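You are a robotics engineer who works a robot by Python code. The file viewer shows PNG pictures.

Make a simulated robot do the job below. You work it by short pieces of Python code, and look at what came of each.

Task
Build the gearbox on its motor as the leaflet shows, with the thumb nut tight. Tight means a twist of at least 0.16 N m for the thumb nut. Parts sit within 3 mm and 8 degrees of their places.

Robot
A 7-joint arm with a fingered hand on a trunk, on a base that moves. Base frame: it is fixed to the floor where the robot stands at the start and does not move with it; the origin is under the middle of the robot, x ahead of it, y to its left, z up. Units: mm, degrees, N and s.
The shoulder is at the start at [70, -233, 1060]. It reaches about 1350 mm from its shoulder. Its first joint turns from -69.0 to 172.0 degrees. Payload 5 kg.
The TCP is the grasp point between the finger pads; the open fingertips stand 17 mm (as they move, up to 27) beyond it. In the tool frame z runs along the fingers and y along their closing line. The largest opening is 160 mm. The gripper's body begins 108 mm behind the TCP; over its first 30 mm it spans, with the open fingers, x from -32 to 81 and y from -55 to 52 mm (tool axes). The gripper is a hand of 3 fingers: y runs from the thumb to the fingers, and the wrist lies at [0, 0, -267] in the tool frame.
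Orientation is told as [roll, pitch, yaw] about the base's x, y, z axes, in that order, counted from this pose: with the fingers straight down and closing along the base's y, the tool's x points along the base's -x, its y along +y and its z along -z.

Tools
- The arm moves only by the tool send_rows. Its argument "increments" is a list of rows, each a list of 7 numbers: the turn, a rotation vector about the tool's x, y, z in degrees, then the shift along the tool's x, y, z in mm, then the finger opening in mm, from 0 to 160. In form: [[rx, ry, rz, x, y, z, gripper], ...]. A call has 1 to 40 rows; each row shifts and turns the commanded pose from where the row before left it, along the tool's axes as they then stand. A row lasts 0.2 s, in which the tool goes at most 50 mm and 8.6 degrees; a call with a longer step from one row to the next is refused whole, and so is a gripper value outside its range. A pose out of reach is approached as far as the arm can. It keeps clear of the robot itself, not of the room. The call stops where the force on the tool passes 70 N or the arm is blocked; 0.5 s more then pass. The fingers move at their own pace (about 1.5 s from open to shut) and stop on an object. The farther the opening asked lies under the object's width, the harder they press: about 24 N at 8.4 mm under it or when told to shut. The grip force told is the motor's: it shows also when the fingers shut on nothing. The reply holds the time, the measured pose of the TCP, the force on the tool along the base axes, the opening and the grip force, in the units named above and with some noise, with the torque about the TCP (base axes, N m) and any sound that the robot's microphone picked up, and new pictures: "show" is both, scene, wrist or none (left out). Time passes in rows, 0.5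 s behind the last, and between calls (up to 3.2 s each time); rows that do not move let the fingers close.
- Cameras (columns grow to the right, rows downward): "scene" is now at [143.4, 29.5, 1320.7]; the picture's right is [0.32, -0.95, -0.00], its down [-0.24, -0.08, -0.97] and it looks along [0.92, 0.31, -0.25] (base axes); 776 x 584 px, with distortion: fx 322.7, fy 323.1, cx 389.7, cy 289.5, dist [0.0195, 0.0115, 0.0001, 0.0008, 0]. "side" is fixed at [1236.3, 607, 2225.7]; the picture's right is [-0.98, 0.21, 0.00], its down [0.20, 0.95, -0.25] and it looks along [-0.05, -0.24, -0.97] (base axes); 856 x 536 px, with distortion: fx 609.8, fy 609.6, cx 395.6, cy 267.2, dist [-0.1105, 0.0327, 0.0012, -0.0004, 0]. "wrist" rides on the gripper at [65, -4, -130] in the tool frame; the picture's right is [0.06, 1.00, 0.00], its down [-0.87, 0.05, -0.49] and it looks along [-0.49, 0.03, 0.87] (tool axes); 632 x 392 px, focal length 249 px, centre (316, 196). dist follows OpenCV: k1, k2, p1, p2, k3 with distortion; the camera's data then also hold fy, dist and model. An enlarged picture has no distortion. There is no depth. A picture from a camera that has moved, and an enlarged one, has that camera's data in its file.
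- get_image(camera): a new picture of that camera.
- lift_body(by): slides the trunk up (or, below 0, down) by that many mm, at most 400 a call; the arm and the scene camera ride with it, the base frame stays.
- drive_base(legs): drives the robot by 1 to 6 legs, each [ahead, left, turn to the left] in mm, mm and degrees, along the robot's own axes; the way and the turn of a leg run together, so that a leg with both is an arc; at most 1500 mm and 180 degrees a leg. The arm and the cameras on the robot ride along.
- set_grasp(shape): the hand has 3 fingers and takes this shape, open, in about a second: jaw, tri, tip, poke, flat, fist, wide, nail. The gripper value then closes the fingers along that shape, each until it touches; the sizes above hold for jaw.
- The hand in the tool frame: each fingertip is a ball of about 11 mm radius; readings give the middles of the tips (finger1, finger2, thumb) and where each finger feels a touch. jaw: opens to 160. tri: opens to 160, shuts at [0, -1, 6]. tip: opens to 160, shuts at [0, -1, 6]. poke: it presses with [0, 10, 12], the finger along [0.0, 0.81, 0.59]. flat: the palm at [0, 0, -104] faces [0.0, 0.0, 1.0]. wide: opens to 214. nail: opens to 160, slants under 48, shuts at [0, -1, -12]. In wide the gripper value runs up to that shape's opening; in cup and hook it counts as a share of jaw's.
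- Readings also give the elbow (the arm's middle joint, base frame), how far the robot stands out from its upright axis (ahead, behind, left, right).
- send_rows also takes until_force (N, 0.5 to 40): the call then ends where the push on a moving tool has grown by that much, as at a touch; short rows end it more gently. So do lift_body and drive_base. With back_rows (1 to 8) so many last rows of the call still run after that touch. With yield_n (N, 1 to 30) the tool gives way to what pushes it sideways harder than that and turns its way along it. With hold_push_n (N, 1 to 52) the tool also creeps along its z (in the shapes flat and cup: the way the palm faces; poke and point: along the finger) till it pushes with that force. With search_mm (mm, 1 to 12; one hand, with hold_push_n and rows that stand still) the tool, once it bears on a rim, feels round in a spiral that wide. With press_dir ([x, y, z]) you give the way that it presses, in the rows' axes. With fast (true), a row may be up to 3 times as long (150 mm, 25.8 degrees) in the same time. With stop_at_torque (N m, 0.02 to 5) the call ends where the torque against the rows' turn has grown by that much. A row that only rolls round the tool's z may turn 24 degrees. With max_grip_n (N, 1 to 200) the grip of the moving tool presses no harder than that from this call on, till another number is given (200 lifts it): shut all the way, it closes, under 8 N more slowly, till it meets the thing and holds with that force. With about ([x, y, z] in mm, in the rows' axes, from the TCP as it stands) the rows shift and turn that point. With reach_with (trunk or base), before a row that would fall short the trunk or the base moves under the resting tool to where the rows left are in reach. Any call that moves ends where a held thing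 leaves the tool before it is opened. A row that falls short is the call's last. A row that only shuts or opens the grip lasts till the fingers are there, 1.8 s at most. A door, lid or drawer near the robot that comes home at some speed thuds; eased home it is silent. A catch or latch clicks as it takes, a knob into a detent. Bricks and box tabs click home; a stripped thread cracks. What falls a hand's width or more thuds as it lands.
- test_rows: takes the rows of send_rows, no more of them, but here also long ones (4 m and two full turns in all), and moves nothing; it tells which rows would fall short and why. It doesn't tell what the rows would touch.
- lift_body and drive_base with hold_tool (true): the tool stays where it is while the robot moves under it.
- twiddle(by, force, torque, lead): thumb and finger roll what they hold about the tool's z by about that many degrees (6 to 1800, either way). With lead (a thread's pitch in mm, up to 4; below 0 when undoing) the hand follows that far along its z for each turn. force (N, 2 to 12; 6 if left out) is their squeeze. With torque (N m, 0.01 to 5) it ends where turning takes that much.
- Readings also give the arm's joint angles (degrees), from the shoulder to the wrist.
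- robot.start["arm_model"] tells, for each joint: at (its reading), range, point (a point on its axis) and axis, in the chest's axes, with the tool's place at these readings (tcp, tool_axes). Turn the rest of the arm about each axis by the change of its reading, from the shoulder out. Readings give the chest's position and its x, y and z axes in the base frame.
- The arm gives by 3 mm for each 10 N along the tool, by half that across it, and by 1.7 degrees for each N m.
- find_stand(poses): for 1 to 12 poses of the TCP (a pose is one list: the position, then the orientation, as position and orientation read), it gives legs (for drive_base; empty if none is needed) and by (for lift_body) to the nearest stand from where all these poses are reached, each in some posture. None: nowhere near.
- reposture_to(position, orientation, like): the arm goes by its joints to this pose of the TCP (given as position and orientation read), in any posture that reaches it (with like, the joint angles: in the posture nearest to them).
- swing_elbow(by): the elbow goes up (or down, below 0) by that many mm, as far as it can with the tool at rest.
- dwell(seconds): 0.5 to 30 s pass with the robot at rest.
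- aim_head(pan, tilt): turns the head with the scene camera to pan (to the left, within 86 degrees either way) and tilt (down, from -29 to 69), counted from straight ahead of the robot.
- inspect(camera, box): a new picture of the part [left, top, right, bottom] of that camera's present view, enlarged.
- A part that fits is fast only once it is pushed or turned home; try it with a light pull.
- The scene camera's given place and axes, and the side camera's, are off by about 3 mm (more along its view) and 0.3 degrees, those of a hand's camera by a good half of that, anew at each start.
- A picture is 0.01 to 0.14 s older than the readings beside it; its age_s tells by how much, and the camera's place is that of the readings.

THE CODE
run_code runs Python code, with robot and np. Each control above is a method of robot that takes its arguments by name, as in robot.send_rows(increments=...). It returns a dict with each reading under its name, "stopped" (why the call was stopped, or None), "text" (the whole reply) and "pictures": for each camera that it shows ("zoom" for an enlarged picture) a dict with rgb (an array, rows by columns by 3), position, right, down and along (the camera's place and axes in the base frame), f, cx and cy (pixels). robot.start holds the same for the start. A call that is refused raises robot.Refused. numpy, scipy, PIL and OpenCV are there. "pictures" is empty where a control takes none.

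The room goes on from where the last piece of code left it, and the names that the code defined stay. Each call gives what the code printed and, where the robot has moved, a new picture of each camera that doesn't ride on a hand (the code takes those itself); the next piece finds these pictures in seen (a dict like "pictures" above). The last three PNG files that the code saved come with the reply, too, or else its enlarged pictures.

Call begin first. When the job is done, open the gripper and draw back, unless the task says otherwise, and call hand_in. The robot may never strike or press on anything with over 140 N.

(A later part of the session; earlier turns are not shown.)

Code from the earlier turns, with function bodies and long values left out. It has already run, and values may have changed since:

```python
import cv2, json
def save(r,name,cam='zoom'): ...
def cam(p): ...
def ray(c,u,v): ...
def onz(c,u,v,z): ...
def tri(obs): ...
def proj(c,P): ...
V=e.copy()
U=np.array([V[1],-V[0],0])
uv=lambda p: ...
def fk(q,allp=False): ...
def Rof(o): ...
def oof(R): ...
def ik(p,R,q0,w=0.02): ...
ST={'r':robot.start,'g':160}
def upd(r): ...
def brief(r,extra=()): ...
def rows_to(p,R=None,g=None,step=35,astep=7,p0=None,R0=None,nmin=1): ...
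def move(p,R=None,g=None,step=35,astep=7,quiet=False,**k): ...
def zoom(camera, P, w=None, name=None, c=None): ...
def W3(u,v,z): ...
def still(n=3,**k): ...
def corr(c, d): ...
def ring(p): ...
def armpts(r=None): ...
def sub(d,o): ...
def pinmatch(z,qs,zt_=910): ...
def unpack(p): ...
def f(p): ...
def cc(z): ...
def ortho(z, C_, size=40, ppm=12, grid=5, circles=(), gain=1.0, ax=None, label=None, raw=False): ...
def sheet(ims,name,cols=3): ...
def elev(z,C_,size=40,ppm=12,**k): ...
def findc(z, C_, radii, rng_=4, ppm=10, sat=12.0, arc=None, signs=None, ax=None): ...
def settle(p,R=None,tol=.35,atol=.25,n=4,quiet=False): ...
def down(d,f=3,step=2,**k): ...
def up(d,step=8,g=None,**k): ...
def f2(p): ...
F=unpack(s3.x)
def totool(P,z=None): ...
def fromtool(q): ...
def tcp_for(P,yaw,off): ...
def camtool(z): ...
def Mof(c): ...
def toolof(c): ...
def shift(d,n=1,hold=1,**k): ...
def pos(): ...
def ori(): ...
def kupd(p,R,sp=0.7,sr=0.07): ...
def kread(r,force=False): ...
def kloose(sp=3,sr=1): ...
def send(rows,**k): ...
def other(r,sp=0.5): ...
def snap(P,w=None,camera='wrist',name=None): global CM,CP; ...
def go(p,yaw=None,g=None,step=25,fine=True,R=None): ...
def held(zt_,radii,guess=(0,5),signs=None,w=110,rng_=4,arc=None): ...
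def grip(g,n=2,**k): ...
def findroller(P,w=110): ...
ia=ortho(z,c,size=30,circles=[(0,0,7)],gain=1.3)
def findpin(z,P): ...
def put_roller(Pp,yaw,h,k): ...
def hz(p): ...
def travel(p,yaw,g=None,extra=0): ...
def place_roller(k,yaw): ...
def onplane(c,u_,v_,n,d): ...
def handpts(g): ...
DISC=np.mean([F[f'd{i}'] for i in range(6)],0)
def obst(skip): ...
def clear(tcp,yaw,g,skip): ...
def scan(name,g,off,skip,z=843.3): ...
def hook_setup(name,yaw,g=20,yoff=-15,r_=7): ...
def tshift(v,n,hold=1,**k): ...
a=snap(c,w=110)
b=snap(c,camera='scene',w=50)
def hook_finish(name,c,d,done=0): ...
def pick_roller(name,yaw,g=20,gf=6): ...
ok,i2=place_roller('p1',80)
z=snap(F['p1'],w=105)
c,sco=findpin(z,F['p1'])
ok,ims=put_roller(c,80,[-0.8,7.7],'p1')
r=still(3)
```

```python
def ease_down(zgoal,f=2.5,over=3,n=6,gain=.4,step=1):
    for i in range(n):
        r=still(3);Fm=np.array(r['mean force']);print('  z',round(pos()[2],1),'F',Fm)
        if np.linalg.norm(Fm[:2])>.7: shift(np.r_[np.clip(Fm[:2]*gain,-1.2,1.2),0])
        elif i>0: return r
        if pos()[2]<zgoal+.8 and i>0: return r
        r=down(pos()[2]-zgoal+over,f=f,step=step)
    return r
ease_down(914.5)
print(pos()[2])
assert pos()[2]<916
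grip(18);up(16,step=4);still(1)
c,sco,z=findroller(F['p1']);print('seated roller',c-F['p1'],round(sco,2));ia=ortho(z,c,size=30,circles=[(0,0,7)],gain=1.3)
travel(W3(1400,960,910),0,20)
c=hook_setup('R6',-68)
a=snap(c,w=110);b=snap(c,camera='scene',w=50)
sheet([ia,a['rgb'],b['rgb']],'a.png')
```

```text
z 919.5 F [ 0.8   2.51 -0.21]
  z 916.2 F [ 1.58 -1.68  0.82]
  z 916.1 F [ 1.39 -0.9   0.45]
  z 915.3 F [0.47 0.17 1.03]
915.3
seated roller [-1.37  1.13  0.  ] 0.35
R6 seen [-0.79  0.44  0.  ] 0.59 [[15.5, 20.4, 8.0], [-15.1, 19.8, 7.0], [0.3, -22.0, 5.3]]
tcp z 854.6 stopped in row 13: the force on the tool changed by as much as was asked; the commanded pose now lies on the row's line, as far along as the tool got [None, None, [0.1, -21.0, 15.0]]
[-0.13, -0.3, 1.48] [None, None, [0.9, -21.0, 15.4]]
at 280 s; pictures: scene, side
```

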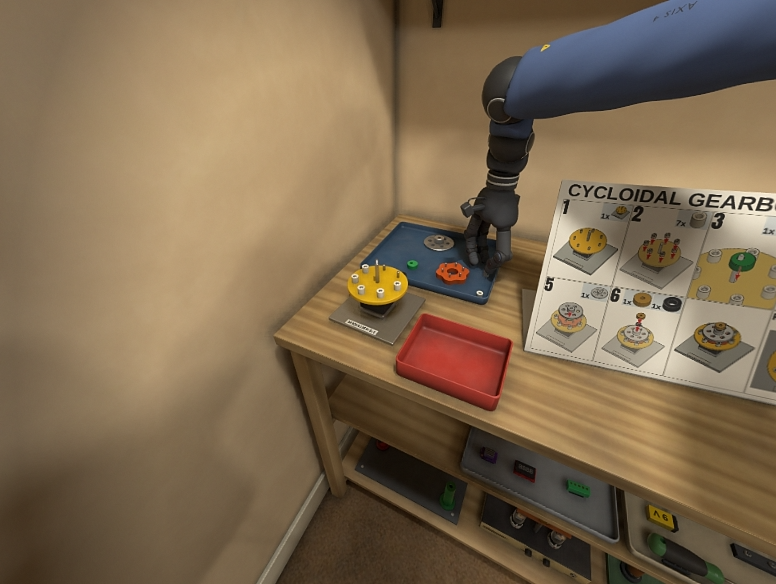

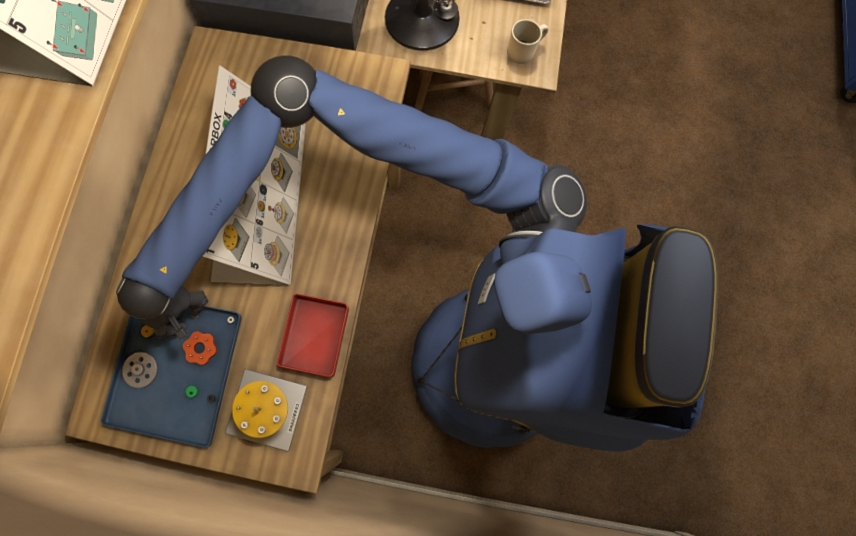

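```python
i0=hook_finish('R6',c,46)
print(scan('R6',20,4.5,['R4','R5','R6']))
b=snap(F['shaft']-[0,0,40],camera='scene',w=90)
sheet([ia,i0,b['rgb']],'b.png')
```

```text
time_s=286.6 | position=[1701.4, 301.7, 854.2] | orientation=[-0.1, 0.1, -68.4] | contact_force=[0.5, 0.8, 2.4] | torque=[-0.03, 0.08, -0.02] | opening=19.6 | gripper_force=0.1 | stopped=None | mean force=[-0.3, 0.1, 1.95] | touch=[None, None, [-0.6, -21.3, 17.4]]
R6 now [-1.95 -1.78  0.  ] 0.6 [1436.9   931.4   838.96]
[(-80, 18.7, 'nut'), (-70, 16.0, 'disc'), (-90, 14.1, 'disc'), (-60, 12.5, 'disc'), (-100, 9.4, 'disc'), (160, 9.4, 'rimR')]
at 289 s; pictures: scene, side
```

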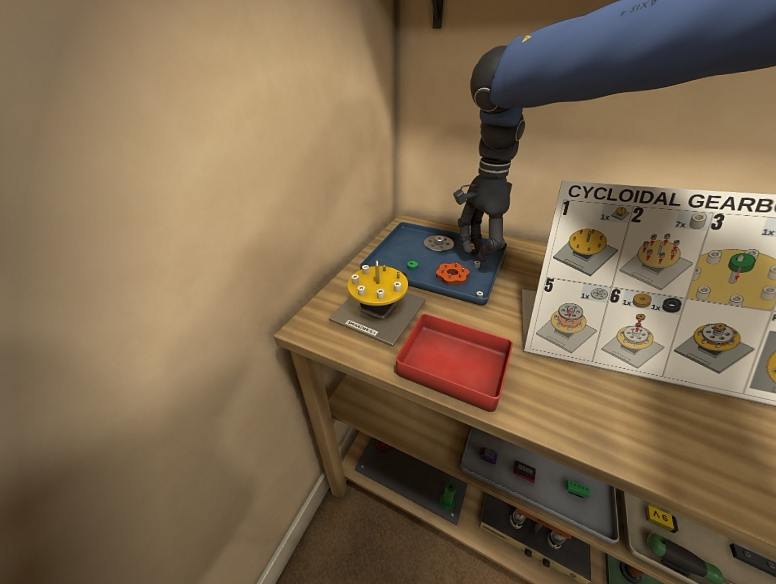

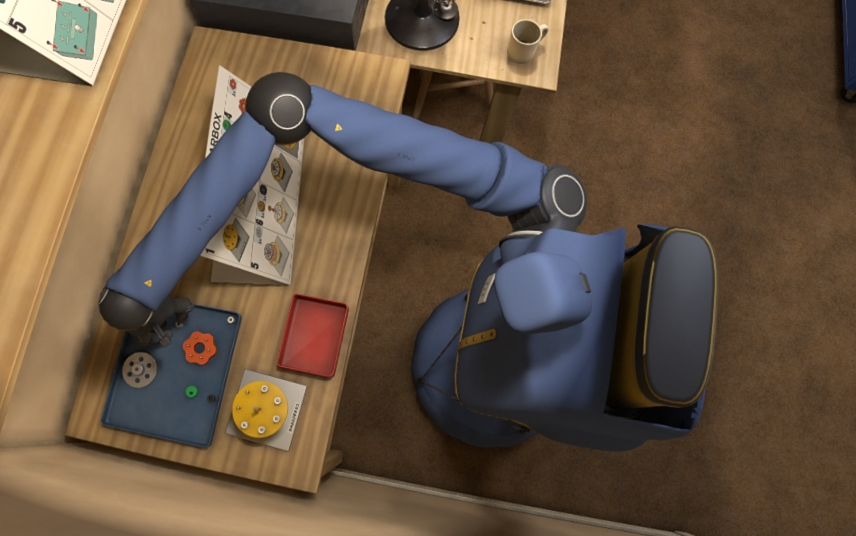

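```python
def put_roller(Pp,yaw,h,k):
    tg=tcp_for(Pp,yaw,[h[0],h[1],18+2.5]);go(tg+[0,0,5],yaw,fine=False);go(tg,yaw)
    z0=pos()[2]
    r=down(21,f=2.5,step=1);d=z0-pos()[2];print('went down',round(d,1),'tcp z',pos()[2],r['contact_force'],r['stopped'] is not None)
    if 6.5<d<15: ease_down(914.5);d=z0-pos()[2]
    r=still(3);print(r['mean force'],r.get('touch'))
    hh,sco,z,i2=held(3.8,[6.9,3.9,3.3]);print('held',hh)
    if d<14.5: return False,[i2]
    grip(18);up(16,step=4);still(1)
    c,sco,z=findroller(F[k]);print('seated roller',c-F[k],round(sco,2));ia=ortho(z,c,size=30,circles=[(0,0,7)],gain=1.3,label=k)
    return True,[i2,ia]
def place_roller(k,yaw):
    travel(tcp_for(F[k],yaw,[14,-12,27]),yaw)
    h,sco,z,i1=held(3.8,[6.9,3.9,3.3]);print('held',h,round(sco,2))
    z=snap(F[k],w=105);c,sco=findpin(z,F[k]);print(k,c-F[k],round(sco,2));i0=ortho(z,c-[0,0,1.2],size=18,ppm=20,grid=0,circles=[(0,0,3)],gain=1.4,label=k)
    if sco<.3 or np.linalg.norm(c-F[k])>2.3 or np.linalg.norm(h[:2]-[0,6.8])>2: return False,[i0,i1]
    ok,ims=put_roller(c,yaw,h,k)
    return ok,[i0,i1]+ims
h,ims=pick_roller('R6',-68,g=20,gf=4.5)
ok,i2=place_roller('p6',-14)
sheet([ia]+ims+i2,'a.png',4)
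```

```text
R6 seen [-0.3   0.56  0.  ] 0.7
floor at tcp z 843.3 None
grip 0.0 3.8 [[7.2, 7.6, 5.1], [-7.2, 7.4, 5.0], [-0.3, 1.8, 4.6]]
held [-1.4  9.   3.8] 0.2 [[6.4, 7.1, 4.3], [-6.6, 7.5, 5.7], [0.5, 0.8, 5.0]]
held [-1.   9.   3.8] 0.17
p6 [0.37 0.66 0.  ] 0.62
at 303 s; pictures: scene, side, a.png
```

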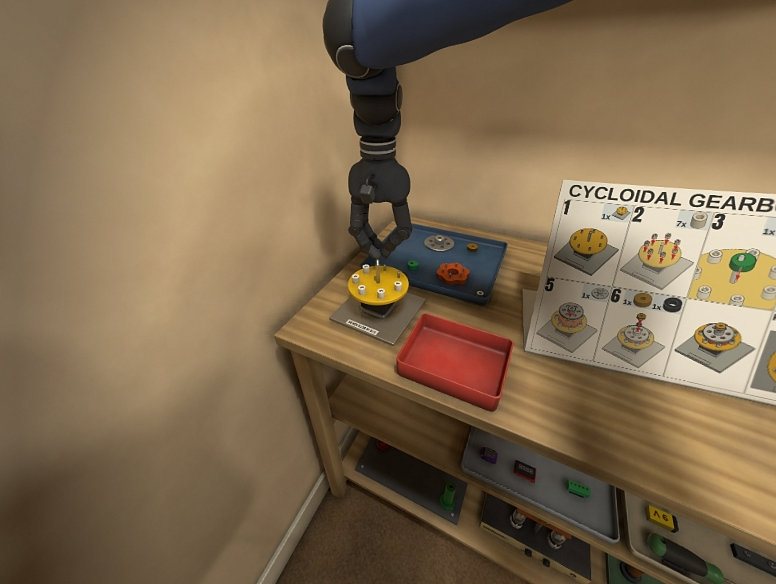

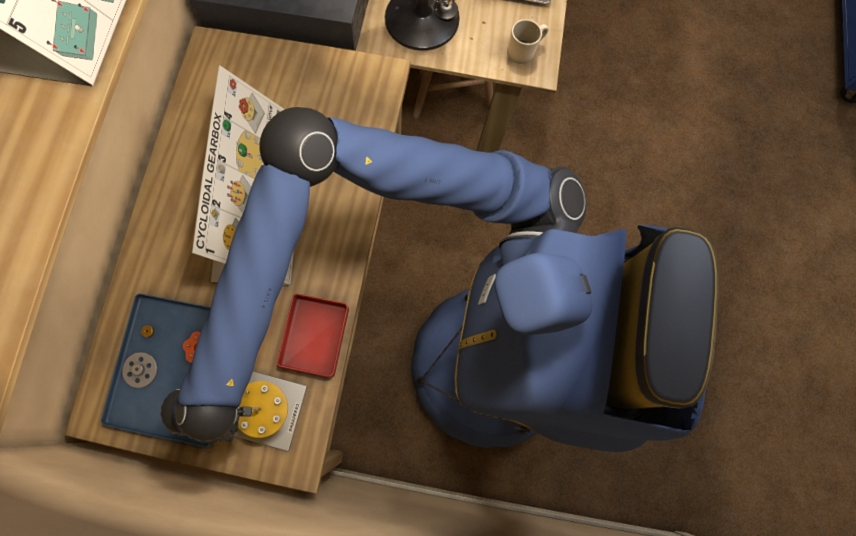

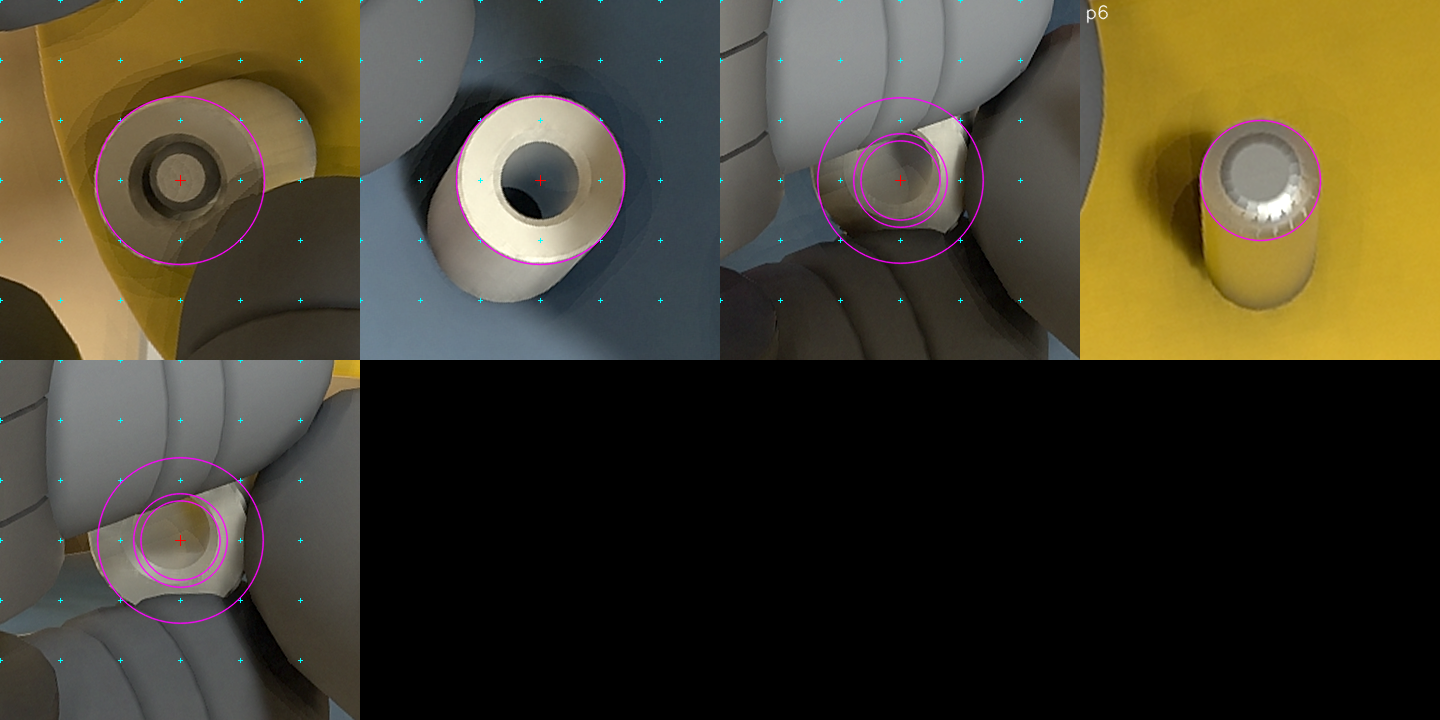

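```python
h,sco,z,i1=held(3.8,[6.9,3.9,3.3],guess=(0,9),rng_=3);print(h,sco,ST['r']['fingertips'],ST['r'].get('touch'))
R=ori()
i2=ortho(z,fromtool([0,9.5,3.8]),size=24,ppm=24,grid=2,ax=(-R[:,1],-R[:,0]),gain=1.8)
b=snap(fromtool([0,9,10]),camera='scene',w=45)
sheet([i2,b['rgb']],'a.png')
```

```text
[-0.7  9.7  3.8] 0.20642987853046102 [[14.6, 5.5, 5.3], [-15.3, 7.2, 6.4], [0.6, -8.3, 4.2]] [[6.6, 7.2, 4.9], [-6.7, 7.1, 4.9], [1.5, 0.1, 5.2]]
at 303 s; pictures: a.png
```

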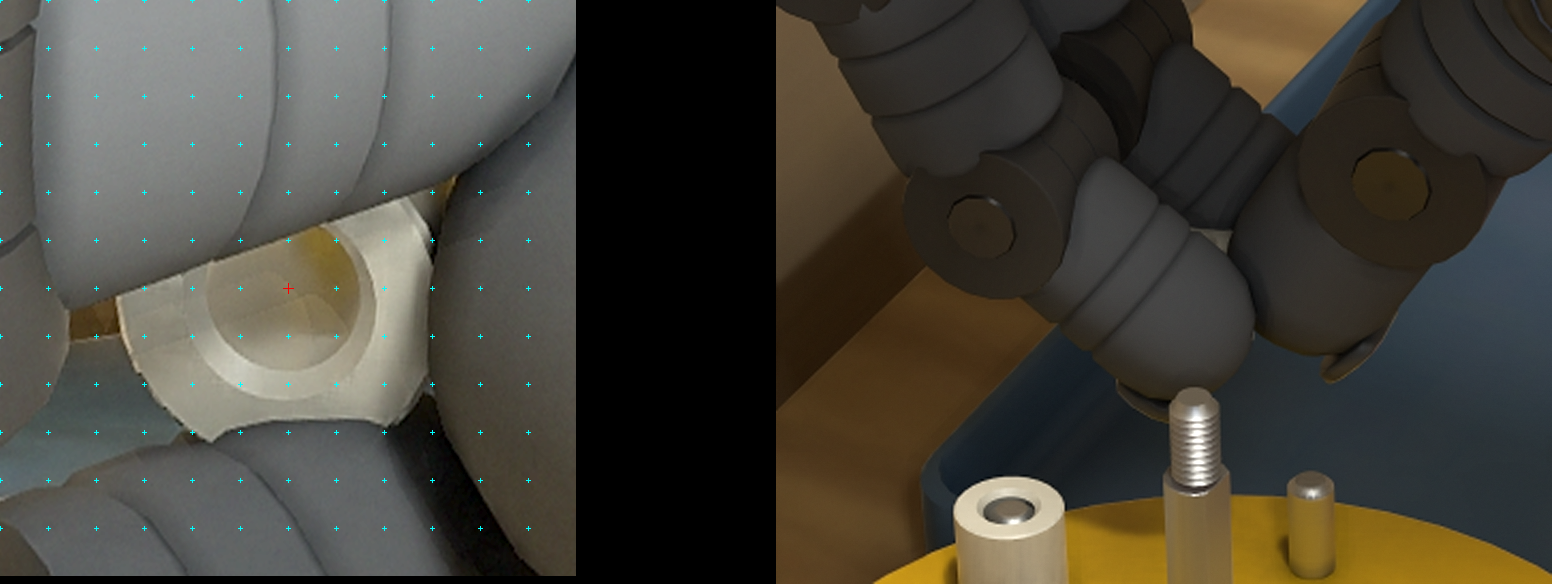

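```python
go(pos()+[0,0,40],fine=False)
ims=[]
for yaw in [-40,-60]:
    go(W3(1260,1020,980),yaw,fine=False)
    b=snap(fromtool([0,9,10]),camera='scene',w=45)
    im=b['rgb'].copy();c=cc(b)
    for zz_ in (3.8,17.8):
        a=np.linspace(0,2*np.pi,60);P=np.array([fromtool([-.5+7*np.cos(t),9.7+7*np.sin(t),zz_]) for t in a])
        cv2.polylines(im,[(proj(c,P)*16).astype(np.int32)],True,(255,0,255),1,cv2.LINE_AA,4)
    ims.append(im)
h,sco,z,i1=held(3.8,[6.9,3.9,3.3],guess=(0,9),rng_=3);print(h,sco,ST['r']['fingertips'],ST['r'].get('touch'))
sheet(ims,'a.png')
```

```text
[-0.7 10.2  3.8] 0.17758012510275337 [[15.3, 6.2, 6.4], [-15.3, 4.7, 4.9], [-0.2, -7.9, 3.4]] None
at 307 s; pictures: scene, side, a.png
```

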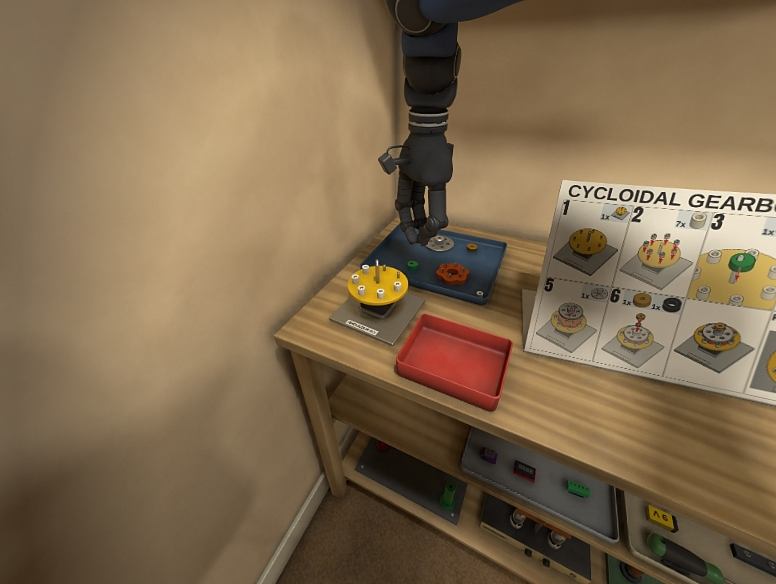

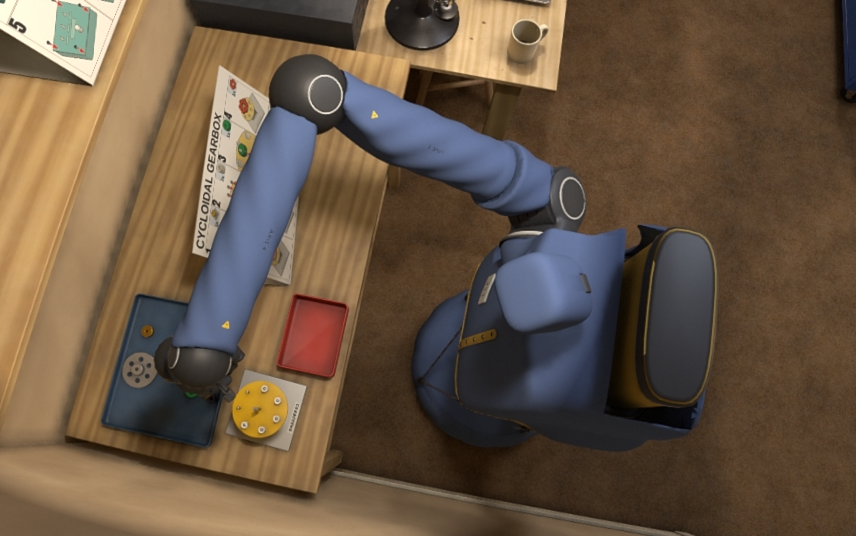

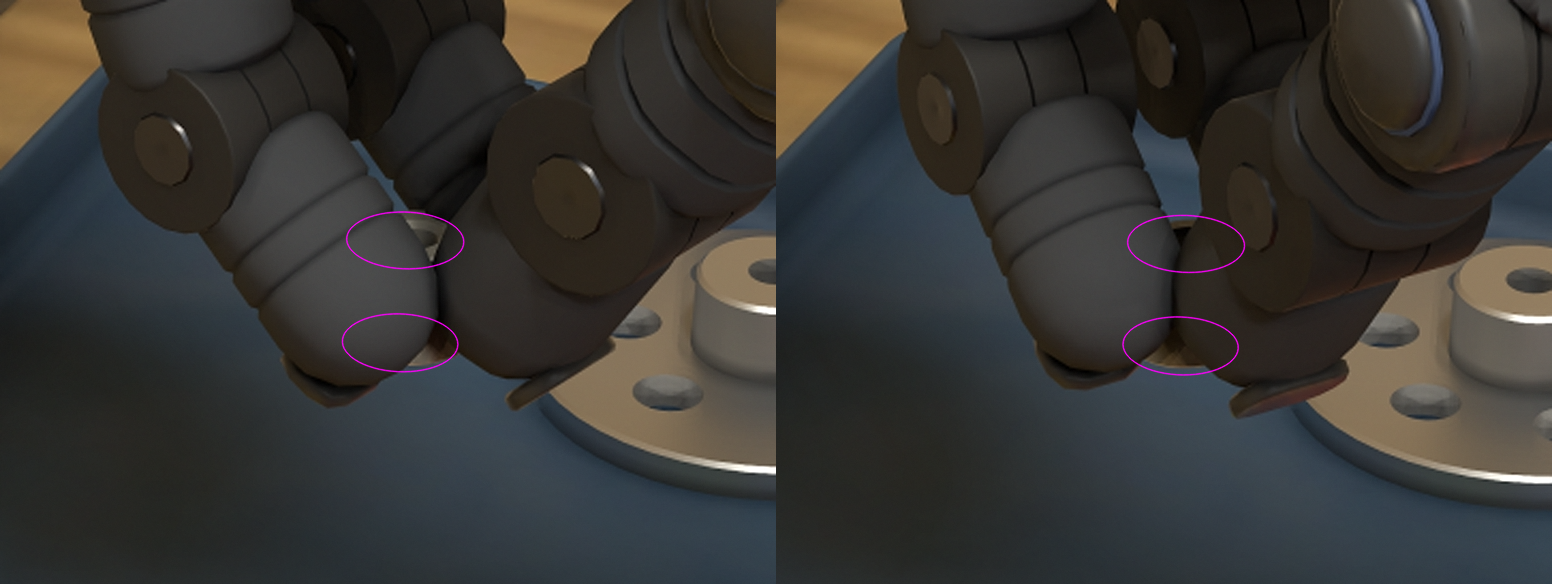

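```python
yaw=-14;k='p6'
go(tcp_for(F[k],yaw,[14,-12,27])*[1,1,0]+[0,0,975],yaw,fine=False)
go(tcp_for(F[k],yaw,[14,-12,27]),yaw)
h,sco,z,i1=held(3.8,[6.9,3.9,3.3],guess=(-.5,10.5),rng_=2.5);print('held',h,round(sco,2),ST['r']['fingertips'])
z=snap(F[k],w=105);c,sco=findpin(z,F[k]);print(k,c-F[k],round(sco,2))
sheet([i1],'a.png')
if abs(h[1]-10.5)<1.5 and sco>.3:
    ok,ims=put_roller(c,yaw,[-.4,h[1]],k);sheet([i1]+ims,'a.png')
```

```text
held [ 1.1 11.1  3.8] 0.17 [[15.3, 6.2, 6.4], [-15.3, 4.7, 4.9], [-0.2, -7.9, 3.4]]
p6 [-0.07  0.48  0.  ] 0.64
went down 11.2 tcp z 920.0 [0.0, -0.8, 1.2] True
  z 920.0 F [ 0.85 -0.7   1.18]
  z 918.8 F [ 0.46 -0.96  0.31]
  z 917.4 F [-2.02 -0.37  0.82]
  z 918.0 F [ 0.67 -1.09  0.6 ]
  z 916.7 F [-2.26 -0.86  0.41]
  z 918.0 F [ 0.93 -1.06  0.3 ]
[1.01, -1.25, 0.67] None
held [-1.1  7.6  3.8]
at 330 s; pictures: scene, side, a.png
```

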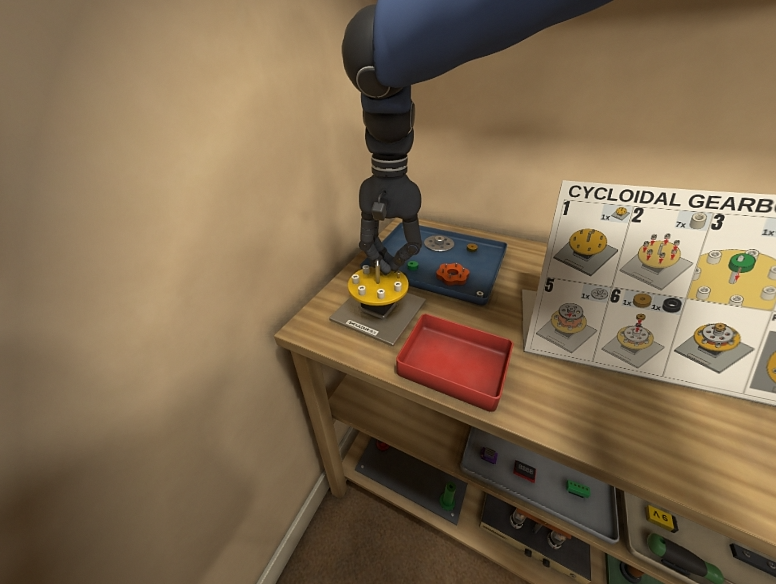

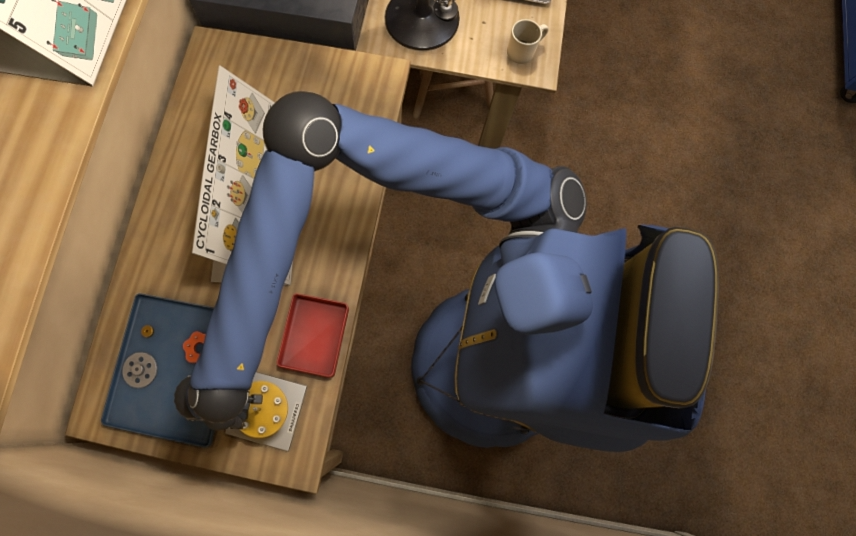

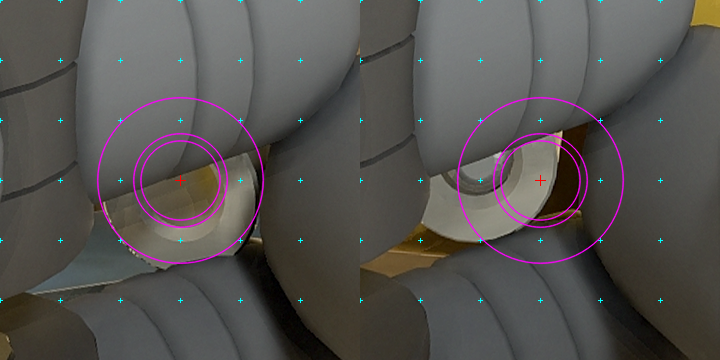

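```python
grip(18);up(16,step=4);still(1)
c,sco,z=findroller(F[k]);print('seated roller',c-F[k],round(sco,2));ia=ortho(z,c,size=30,circles=[(0,0,7)],gain=1.3,label=k)
travel(W3(1330,930,905),-68,20)
b=snap(F['shaft']-[0,0,40],camera='scene',w=80)
c=hook_setup('R7',-68)
b2=snap(c,camera='scene',w=50)
sheet([ia,b['rgb']],'a.png');sheet([b2['rgb']],'b.png')
```

```text
seated roller [0.01 0.54 0.  ] 0.38
R7 seen [-1.2   0.51  0.  ] 0.61 [[15.1, 19.8, 6.4], [-14.4, 21.4, 6.6], [-0.3, -21.5, 5.3]]
tcp z 854.2 stopped in row 13: the force on the tool changed by as much as was asked; the commanded pose now lies on the row's line, as far along as the tool got [None, None, [0.4, -20.8, 16.1]]
[0.07, 0.37, 1.1] [None, None, [-0.8, -22.4, 16.8]]
at 348 s; pictures: scene, side, a.png, b.png
```

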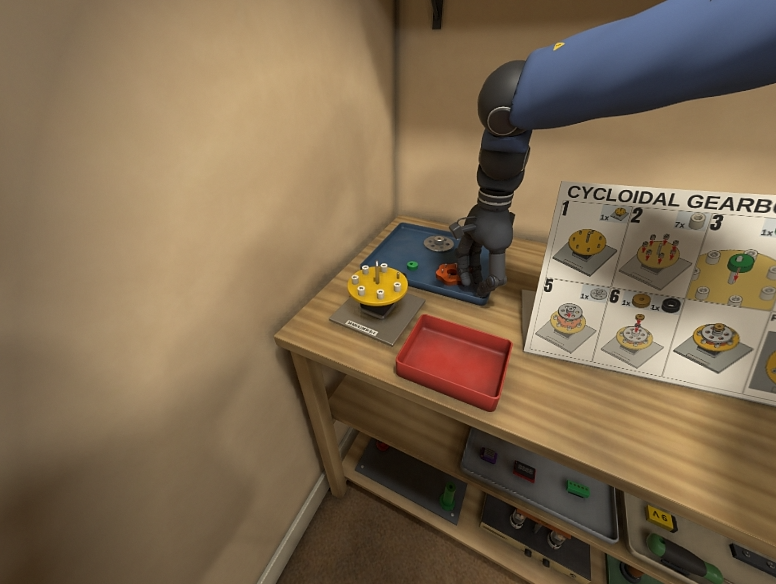

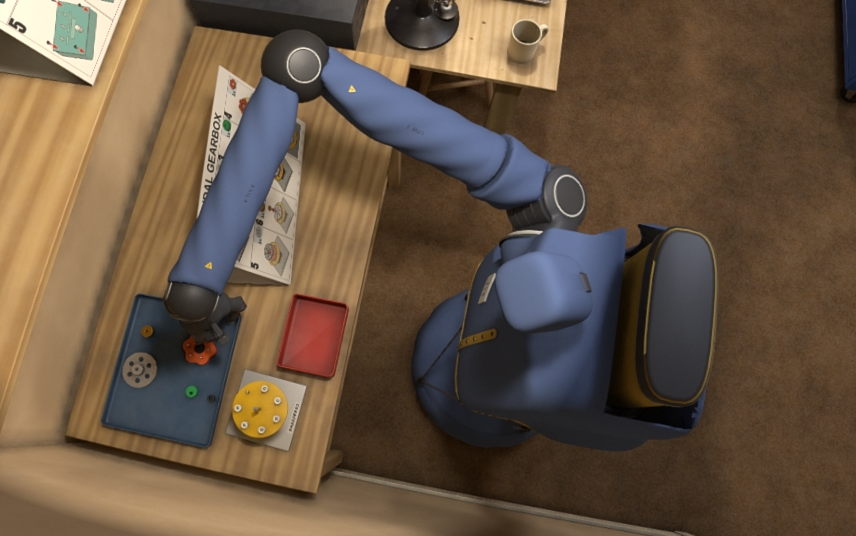

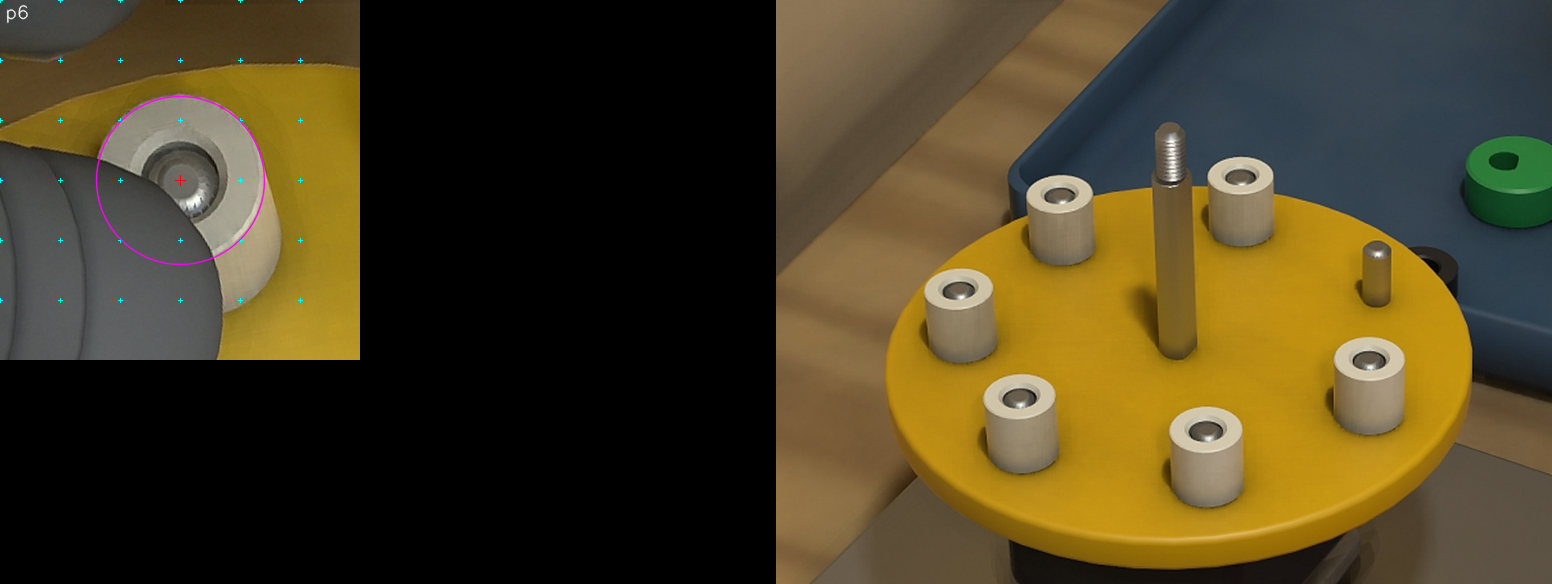

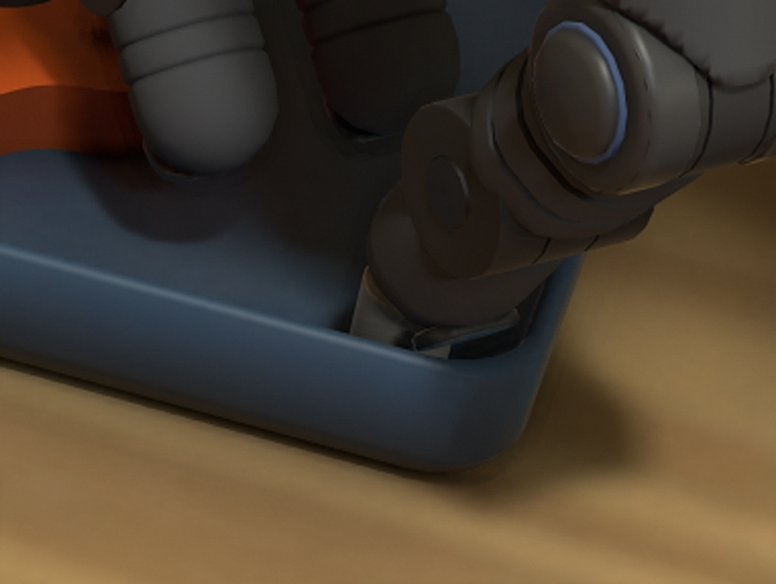

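```python
c7=c.copy();print(uv(c7),ST['r']['joint angles'])
sk=['R4','R5','R6','R7']
for u_ in [1335,1345,1355,1370,1400,1420]:
    for v_ in [905,910,915,920]:
        F['tmp']=W3(u_,v_,839);b=scan('tmp',16,4,sk)[:2]
        cl=[]
        for yw in (-68,-85,-100):
            t=tcp_for(F['tmp'],yw,[0,-15,0]);t[2]=854.2
            P=t+handpts(20)[[0,8]]@Rof([0,0,yw]).T
            cl.append((round(float(np.linalg.norm((P-DISC)[:,:2],axis=1).min()-41)),round(float((P@V).min()-879))))
        print(u_,v_,b,cl)
```

```text
[1317.    897.08  839.03] [121.3, 7.6, -113.4, 98.4, -66.7, 27.4, 135.0]
1335 905 [(-80, 0.3, 'rimR'), (60, -0.6, 'rimF')] [(1, 40), (1, 29), (7, 19)]
1335 910 [(-70, 0.5, 'disc'), (70, 0.3, 'rimF')] [(-3, 45), (-3, 34), (2, 24)]
1335 915 [(70, 0.3, 'rimF'), (160, 0.3, 'rimR')] [(-7, 50), (-8, 39), (-3, 29)]
1335 920 [(170, 1.9, 'disc'), (180, 1.6, 'rimR')] [(-10, 55), (-12, 44), (-8, 34)]
1345 905 [(50, 4.6, 'rimR'), (40, 2.3, 'rimR')] [(-4, 40), (-1, 29), (6, 19)]
1345 910 [(60, 5.9, 'rimF'), (50, 5.0, 'rimF')] [(-9, 45), (-6, 34), (1, 24)]
1345 915 [(70, 6.4, 'disc'), (60, 6.0, 'rimF')] [(-13, 50), (-11, 39), (-4, 29)]
1345 920 [(60, 3.5, 'disc'), (70, 1.4, 'disc')] [(-17, 55), (-16, 44), (-9, 34)]
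1355 905 [(50, 4.6, 'rimR'), (40, 2.2, 'rimR')] [(-7, 40), (-1, 29), (7, 19)]
1355 910 [(60, 4.8, 'disc'), (70, 3.9, 'rimR')] [(-12, 45), (-6, 34), (3, 24)]
1355 915 [(70, 4.1, 'disc'), (80, 2.3, 'disc')] [(-17, 50), (-11, 39), (-2, 29)]
1355 920 [(70, 0.2, 'disc'), (80, -2.6, 'disc')] [(-21, 55), (-16, 44), (-7, 34)]
1370 905 [(60, 1.5, 'rimR'), (50, 0.5, 'disc')] [(-5, 40), (4, 29), (13, 19)]
1370 910 [(70, 1.4, 'disc'), (80, 0.7, 'rimR')] [(-10, 45), (-1, 34), (9, 24)]
1370 915 [(90, 1.5, 'disc'), (80, 0.2, 'disc')] [(-15, 50), (-5, 39), (5, 29)]
1370 920 [(90, -3.1, 'disc'), (80, -4.4, 'disc')] [(-19, 55), (-9, 44), (1, 34)]
1400 905 [(-90, 4.0, 'rimR'), (-100, 2.8, 'rimR')] [(12, 40), (23, 29), (33, 19)]
1400 910 [(-100, 7.4, 'disc'), (-110, 5.0, 'rimR')] [(9, 45), (20, 34), (30, 24)]
1400 915 [(-110, 7.0, 'disc'), (-100, 3.5, 'disc')] [(6, 50), (17, 39), (27, 29)]
1400 920 [(-110, 3.4, 'disc'), (120, 1.5, 'rimR')] [(4, 55), (15, 44), (24, 34)]
1420 905 [(50, 4.0, 'rimR'), (-90, 3.8, 'rimR')] [(29, 40), (40, 29), (49, 19)]
1420 910 [(-90, 8.6, 'rimR'), (-100, 7.6, 'rimR')] [(26, 45), (37, 34), (47, 24)]
1420 915 [(-90, 13.4, 'rimR'), (-100, 12.6, 'rimR')] [(24, 50), (35, 39), (45, 29)]
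1420 920 [(-100, 12.2, 'disc'), (-90, 12.0, 'disc')] [(23, 55), (34, 44), (43, 34)]
at 348 s; pictures: none, as the robot has not moved
```

```python
i0=hook_finish('R7',c7,10)
def hook_near(name,yaw,g=20,yoff=-15):
    P=F[name]
    go([*pos()[:2],872],fine=False);go(tcp_for(P,yaw,[0,-2,33]),yaw,g)
    c,sco,z=findroller(P);print(name,'seen',c-P,round(sco,2),ST['r']['joint angles'])
    assert sco>.3 and np.linalg.norm(c-P)<3.5
    t=tcp_for(c,yaw,[0,yoff,0]);t[2]=862;go(t,yaw)
    r=down(8.5,f=1.3,step=.7);print('tcp z',pos()[2],r['stopped'] is not None,r.get('touch'))
    r=still(3);print(r['mean force'],r.get('touch'))
    return c
c7=hook_near('R7',-98)
r=shift(U*25+V*2,n=16,hold=3);print(r['mean force'],r.get('touch'))
a=snap(fromtool([0,0,15]),w=200);b2=snap(c7+U*25,camera='scene',w=60)
sheet([i0,a['rgb'],b2['rgb']],'a.png',2)
```

```text
time_s=349.4 | position=[1586.6, 318.0, 854.5] | orientation=[0.3, -0.1, -68.4] | contact_force=[0.4, 0.0, -0.3] | torque=[0.0, 0.01, -0.01] | opening=21.2 | gripper_force=0.2 | stopped=None | mean force=[0.18, 0.23, 0.16] | touch=None
R7 now [-2.03 -1.96  0.  ] 0.55 [1322.98  901.54  839.05]
R7 seen [-0.34  0.47  0.  ] 0.47 [120.2, 8.9, -109.7, 97.9, -71.4, 27.3, 162.7]
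tcp z 853.7702829722381 False None
[0.18, -0.27, 0.34] None
[-0.92, 0.51, 3.17] [None, None, [-0.3, -22.1, 16.3]]
at 363 s; pictures: scene, side, a.png
```

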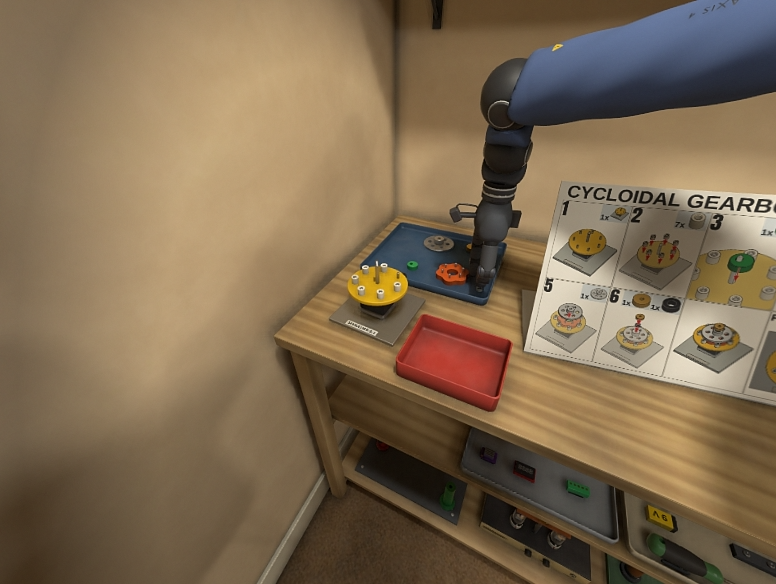

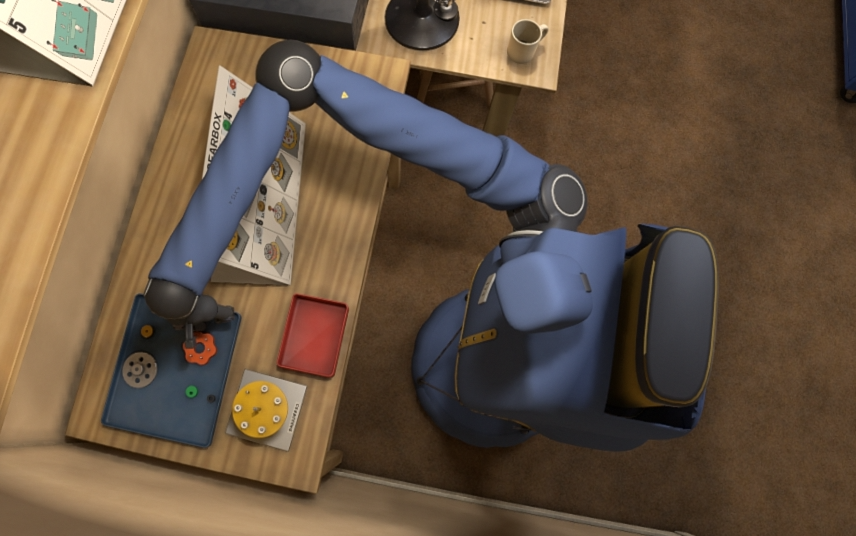

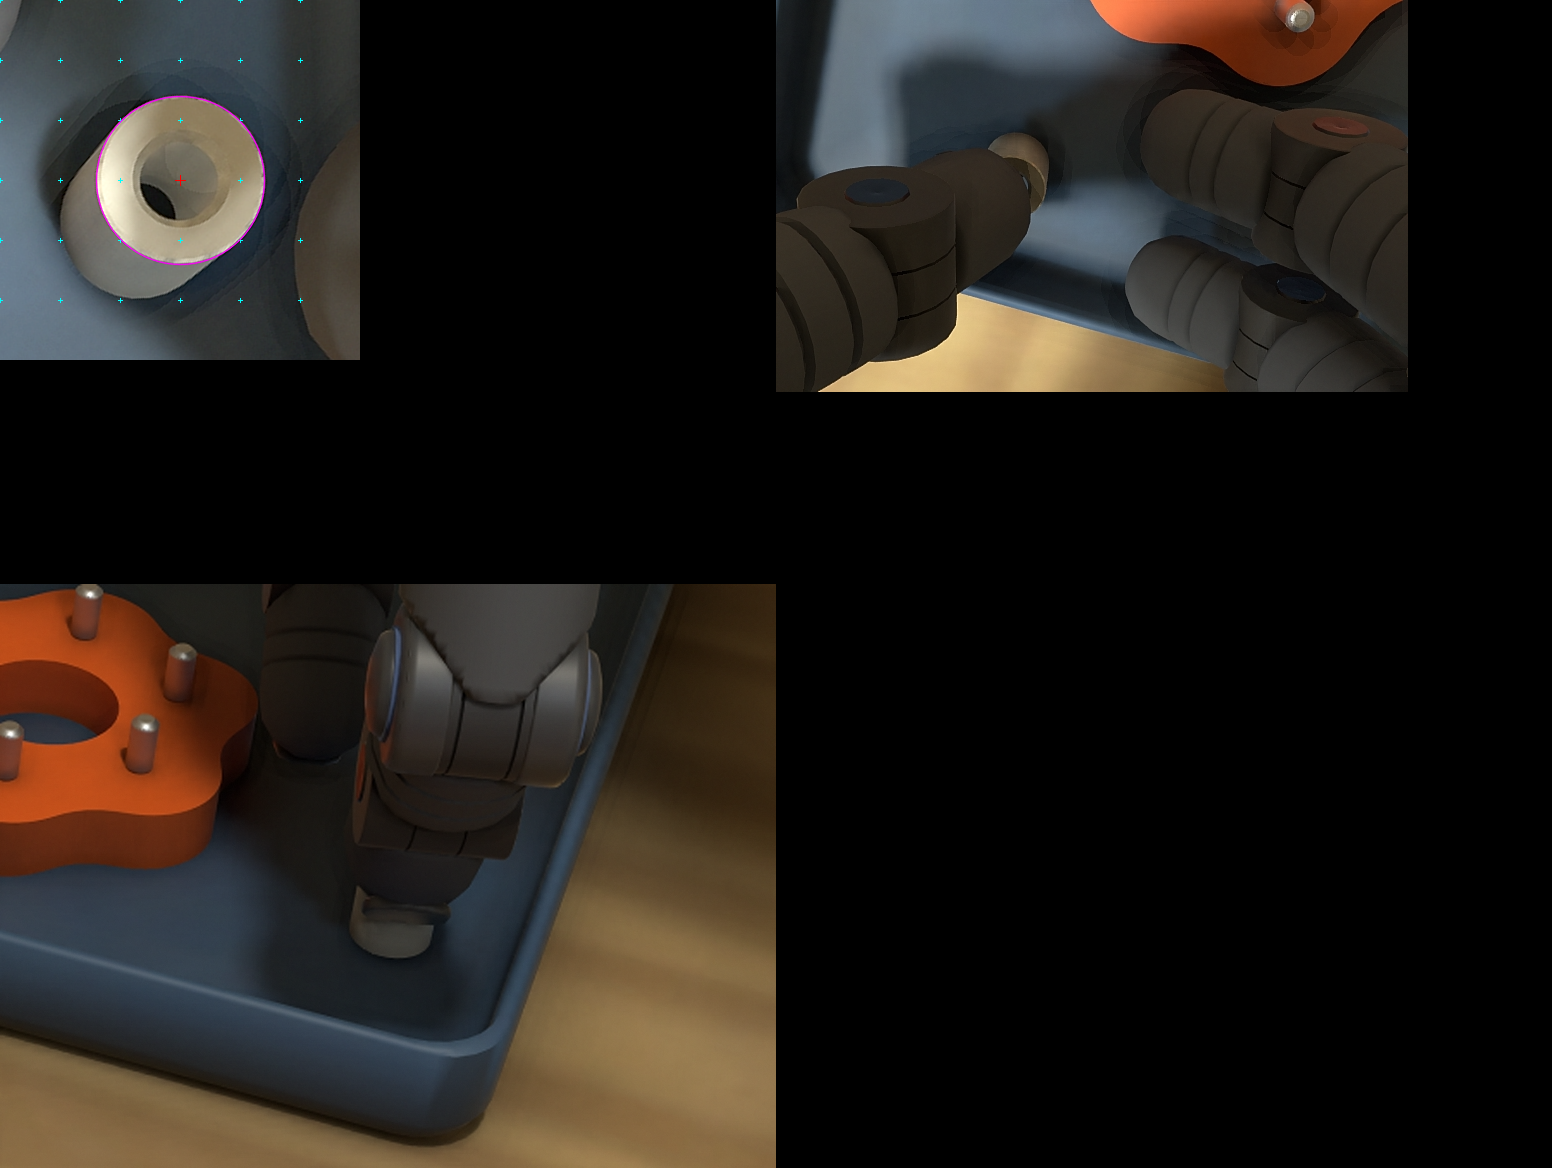

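```python
r=shift(U*25+V*2+[0,0,.3],n=16,hold=3);print(r['mean force'],r.get('touch'))
r=shift(U*50+V*12,n=32,hold=3);print(r['mean force'],r.get('touch'))
P=fromtool([0,-17,15]);P[2]=839
up(3,step=1);tshift([0,-15,-14],4)
c2,sco,z=findroller(P);print(c2-P,sco,uv(c2));F['R7']=c2
print(scan('R7',20,4.5,sk))
sheet([ortho(z,c2,size=40,circles=[(0,0,7)],gain=1.3)],'a.png')
```

```text
[-0.78, 0.68, 4.19] [None, None, [1.1, -22.2, 16.9]]
[-0.94, 0.29, 3.05] [None, None, [-0.3, -22.2, 16.0]]
[ 2.01 -0.64  0.  ] 0.42122404910748446 [1422.09  917.47  839.  ]
[(-100, 15.0, 'disc'), (-90, 14.8, 'rimR'), (-110, 10.3, 'disc'), (-80, 9.9, 'rimR'), (-70, 5.7, 'rimR'), (90, 3.9, 'rimR')]
at 376 s; pictures: scene, side, a.png
```

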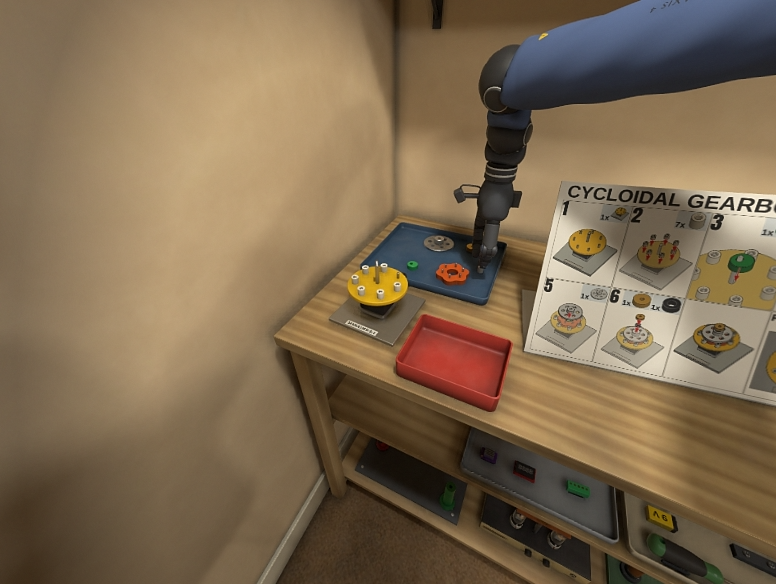

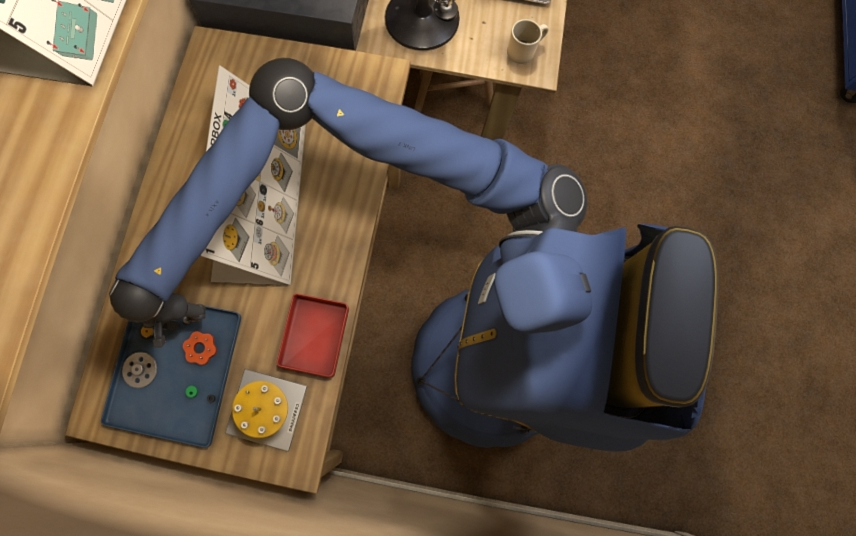

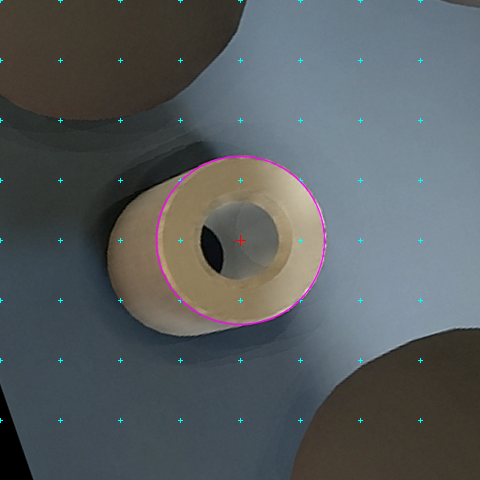

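```python
def pick_roller(name,yaw,g=20,gf=6,gc=2.0):
    P=F[name]
    go([*pos()[:2],875]);go(tcp_for(P,yaw,[0,4,33]),yaw,g)
    c,sco,z=findroller(P);print(name,'seen',c-P,round(sco,2));i0=ortho(z,c,size=30,circles=[(0,0,7)],gain=1.3)
    assert sco>.3 and np.linalg.norm(c-P)<3
    t=tcp_for(c,yaw,[0,4.5,0]);t[2]=847
    rows=rows_to(t,Rof([0,0,yaw]),step=4);r=send(rows,until_force=3)
    assert not r['stopped'],r['text']
    r=down(8,f=2,step=1);print('floor at tcp z',pos()[2],r.get('touch'))
    assert pos()[2]<845
    up(.4)
    r=grip(gc,1,max_grip_n=gf);r=still(4);print('grip',r['opening'],r['gripper_force'],r.get('touch'))
    up(24,step=6);r=still(1)
    h,sco,z,i1=held(3.8,[6.9,3.9,3.3]);print('held',h,round(sco,2),r.get('touch'))
    return h,[i0,i1]
h,ims=pick_roller('R7',-92)
sheet(ims,'a.png')
```

```text
R7 seen [-1.42  1.26  0.  ] 0.45
floor at tcp z 843.4 [None, None, [-2.1, -24.3, 19.2]]
grip 0.0 4.4 [[6.8, 7.6, 5.7], [-6.0, 5.6, 5.5], [0.0, -1.7, 4.3]]
held [1.  6.5 3.8] 0.28 [[7.1, 8.0, 5.8], [-5.9, 5.1, 5.6], [-0.8, -1.3, 4.8]]
at 385 s; pictures: scene, side, a.png
```

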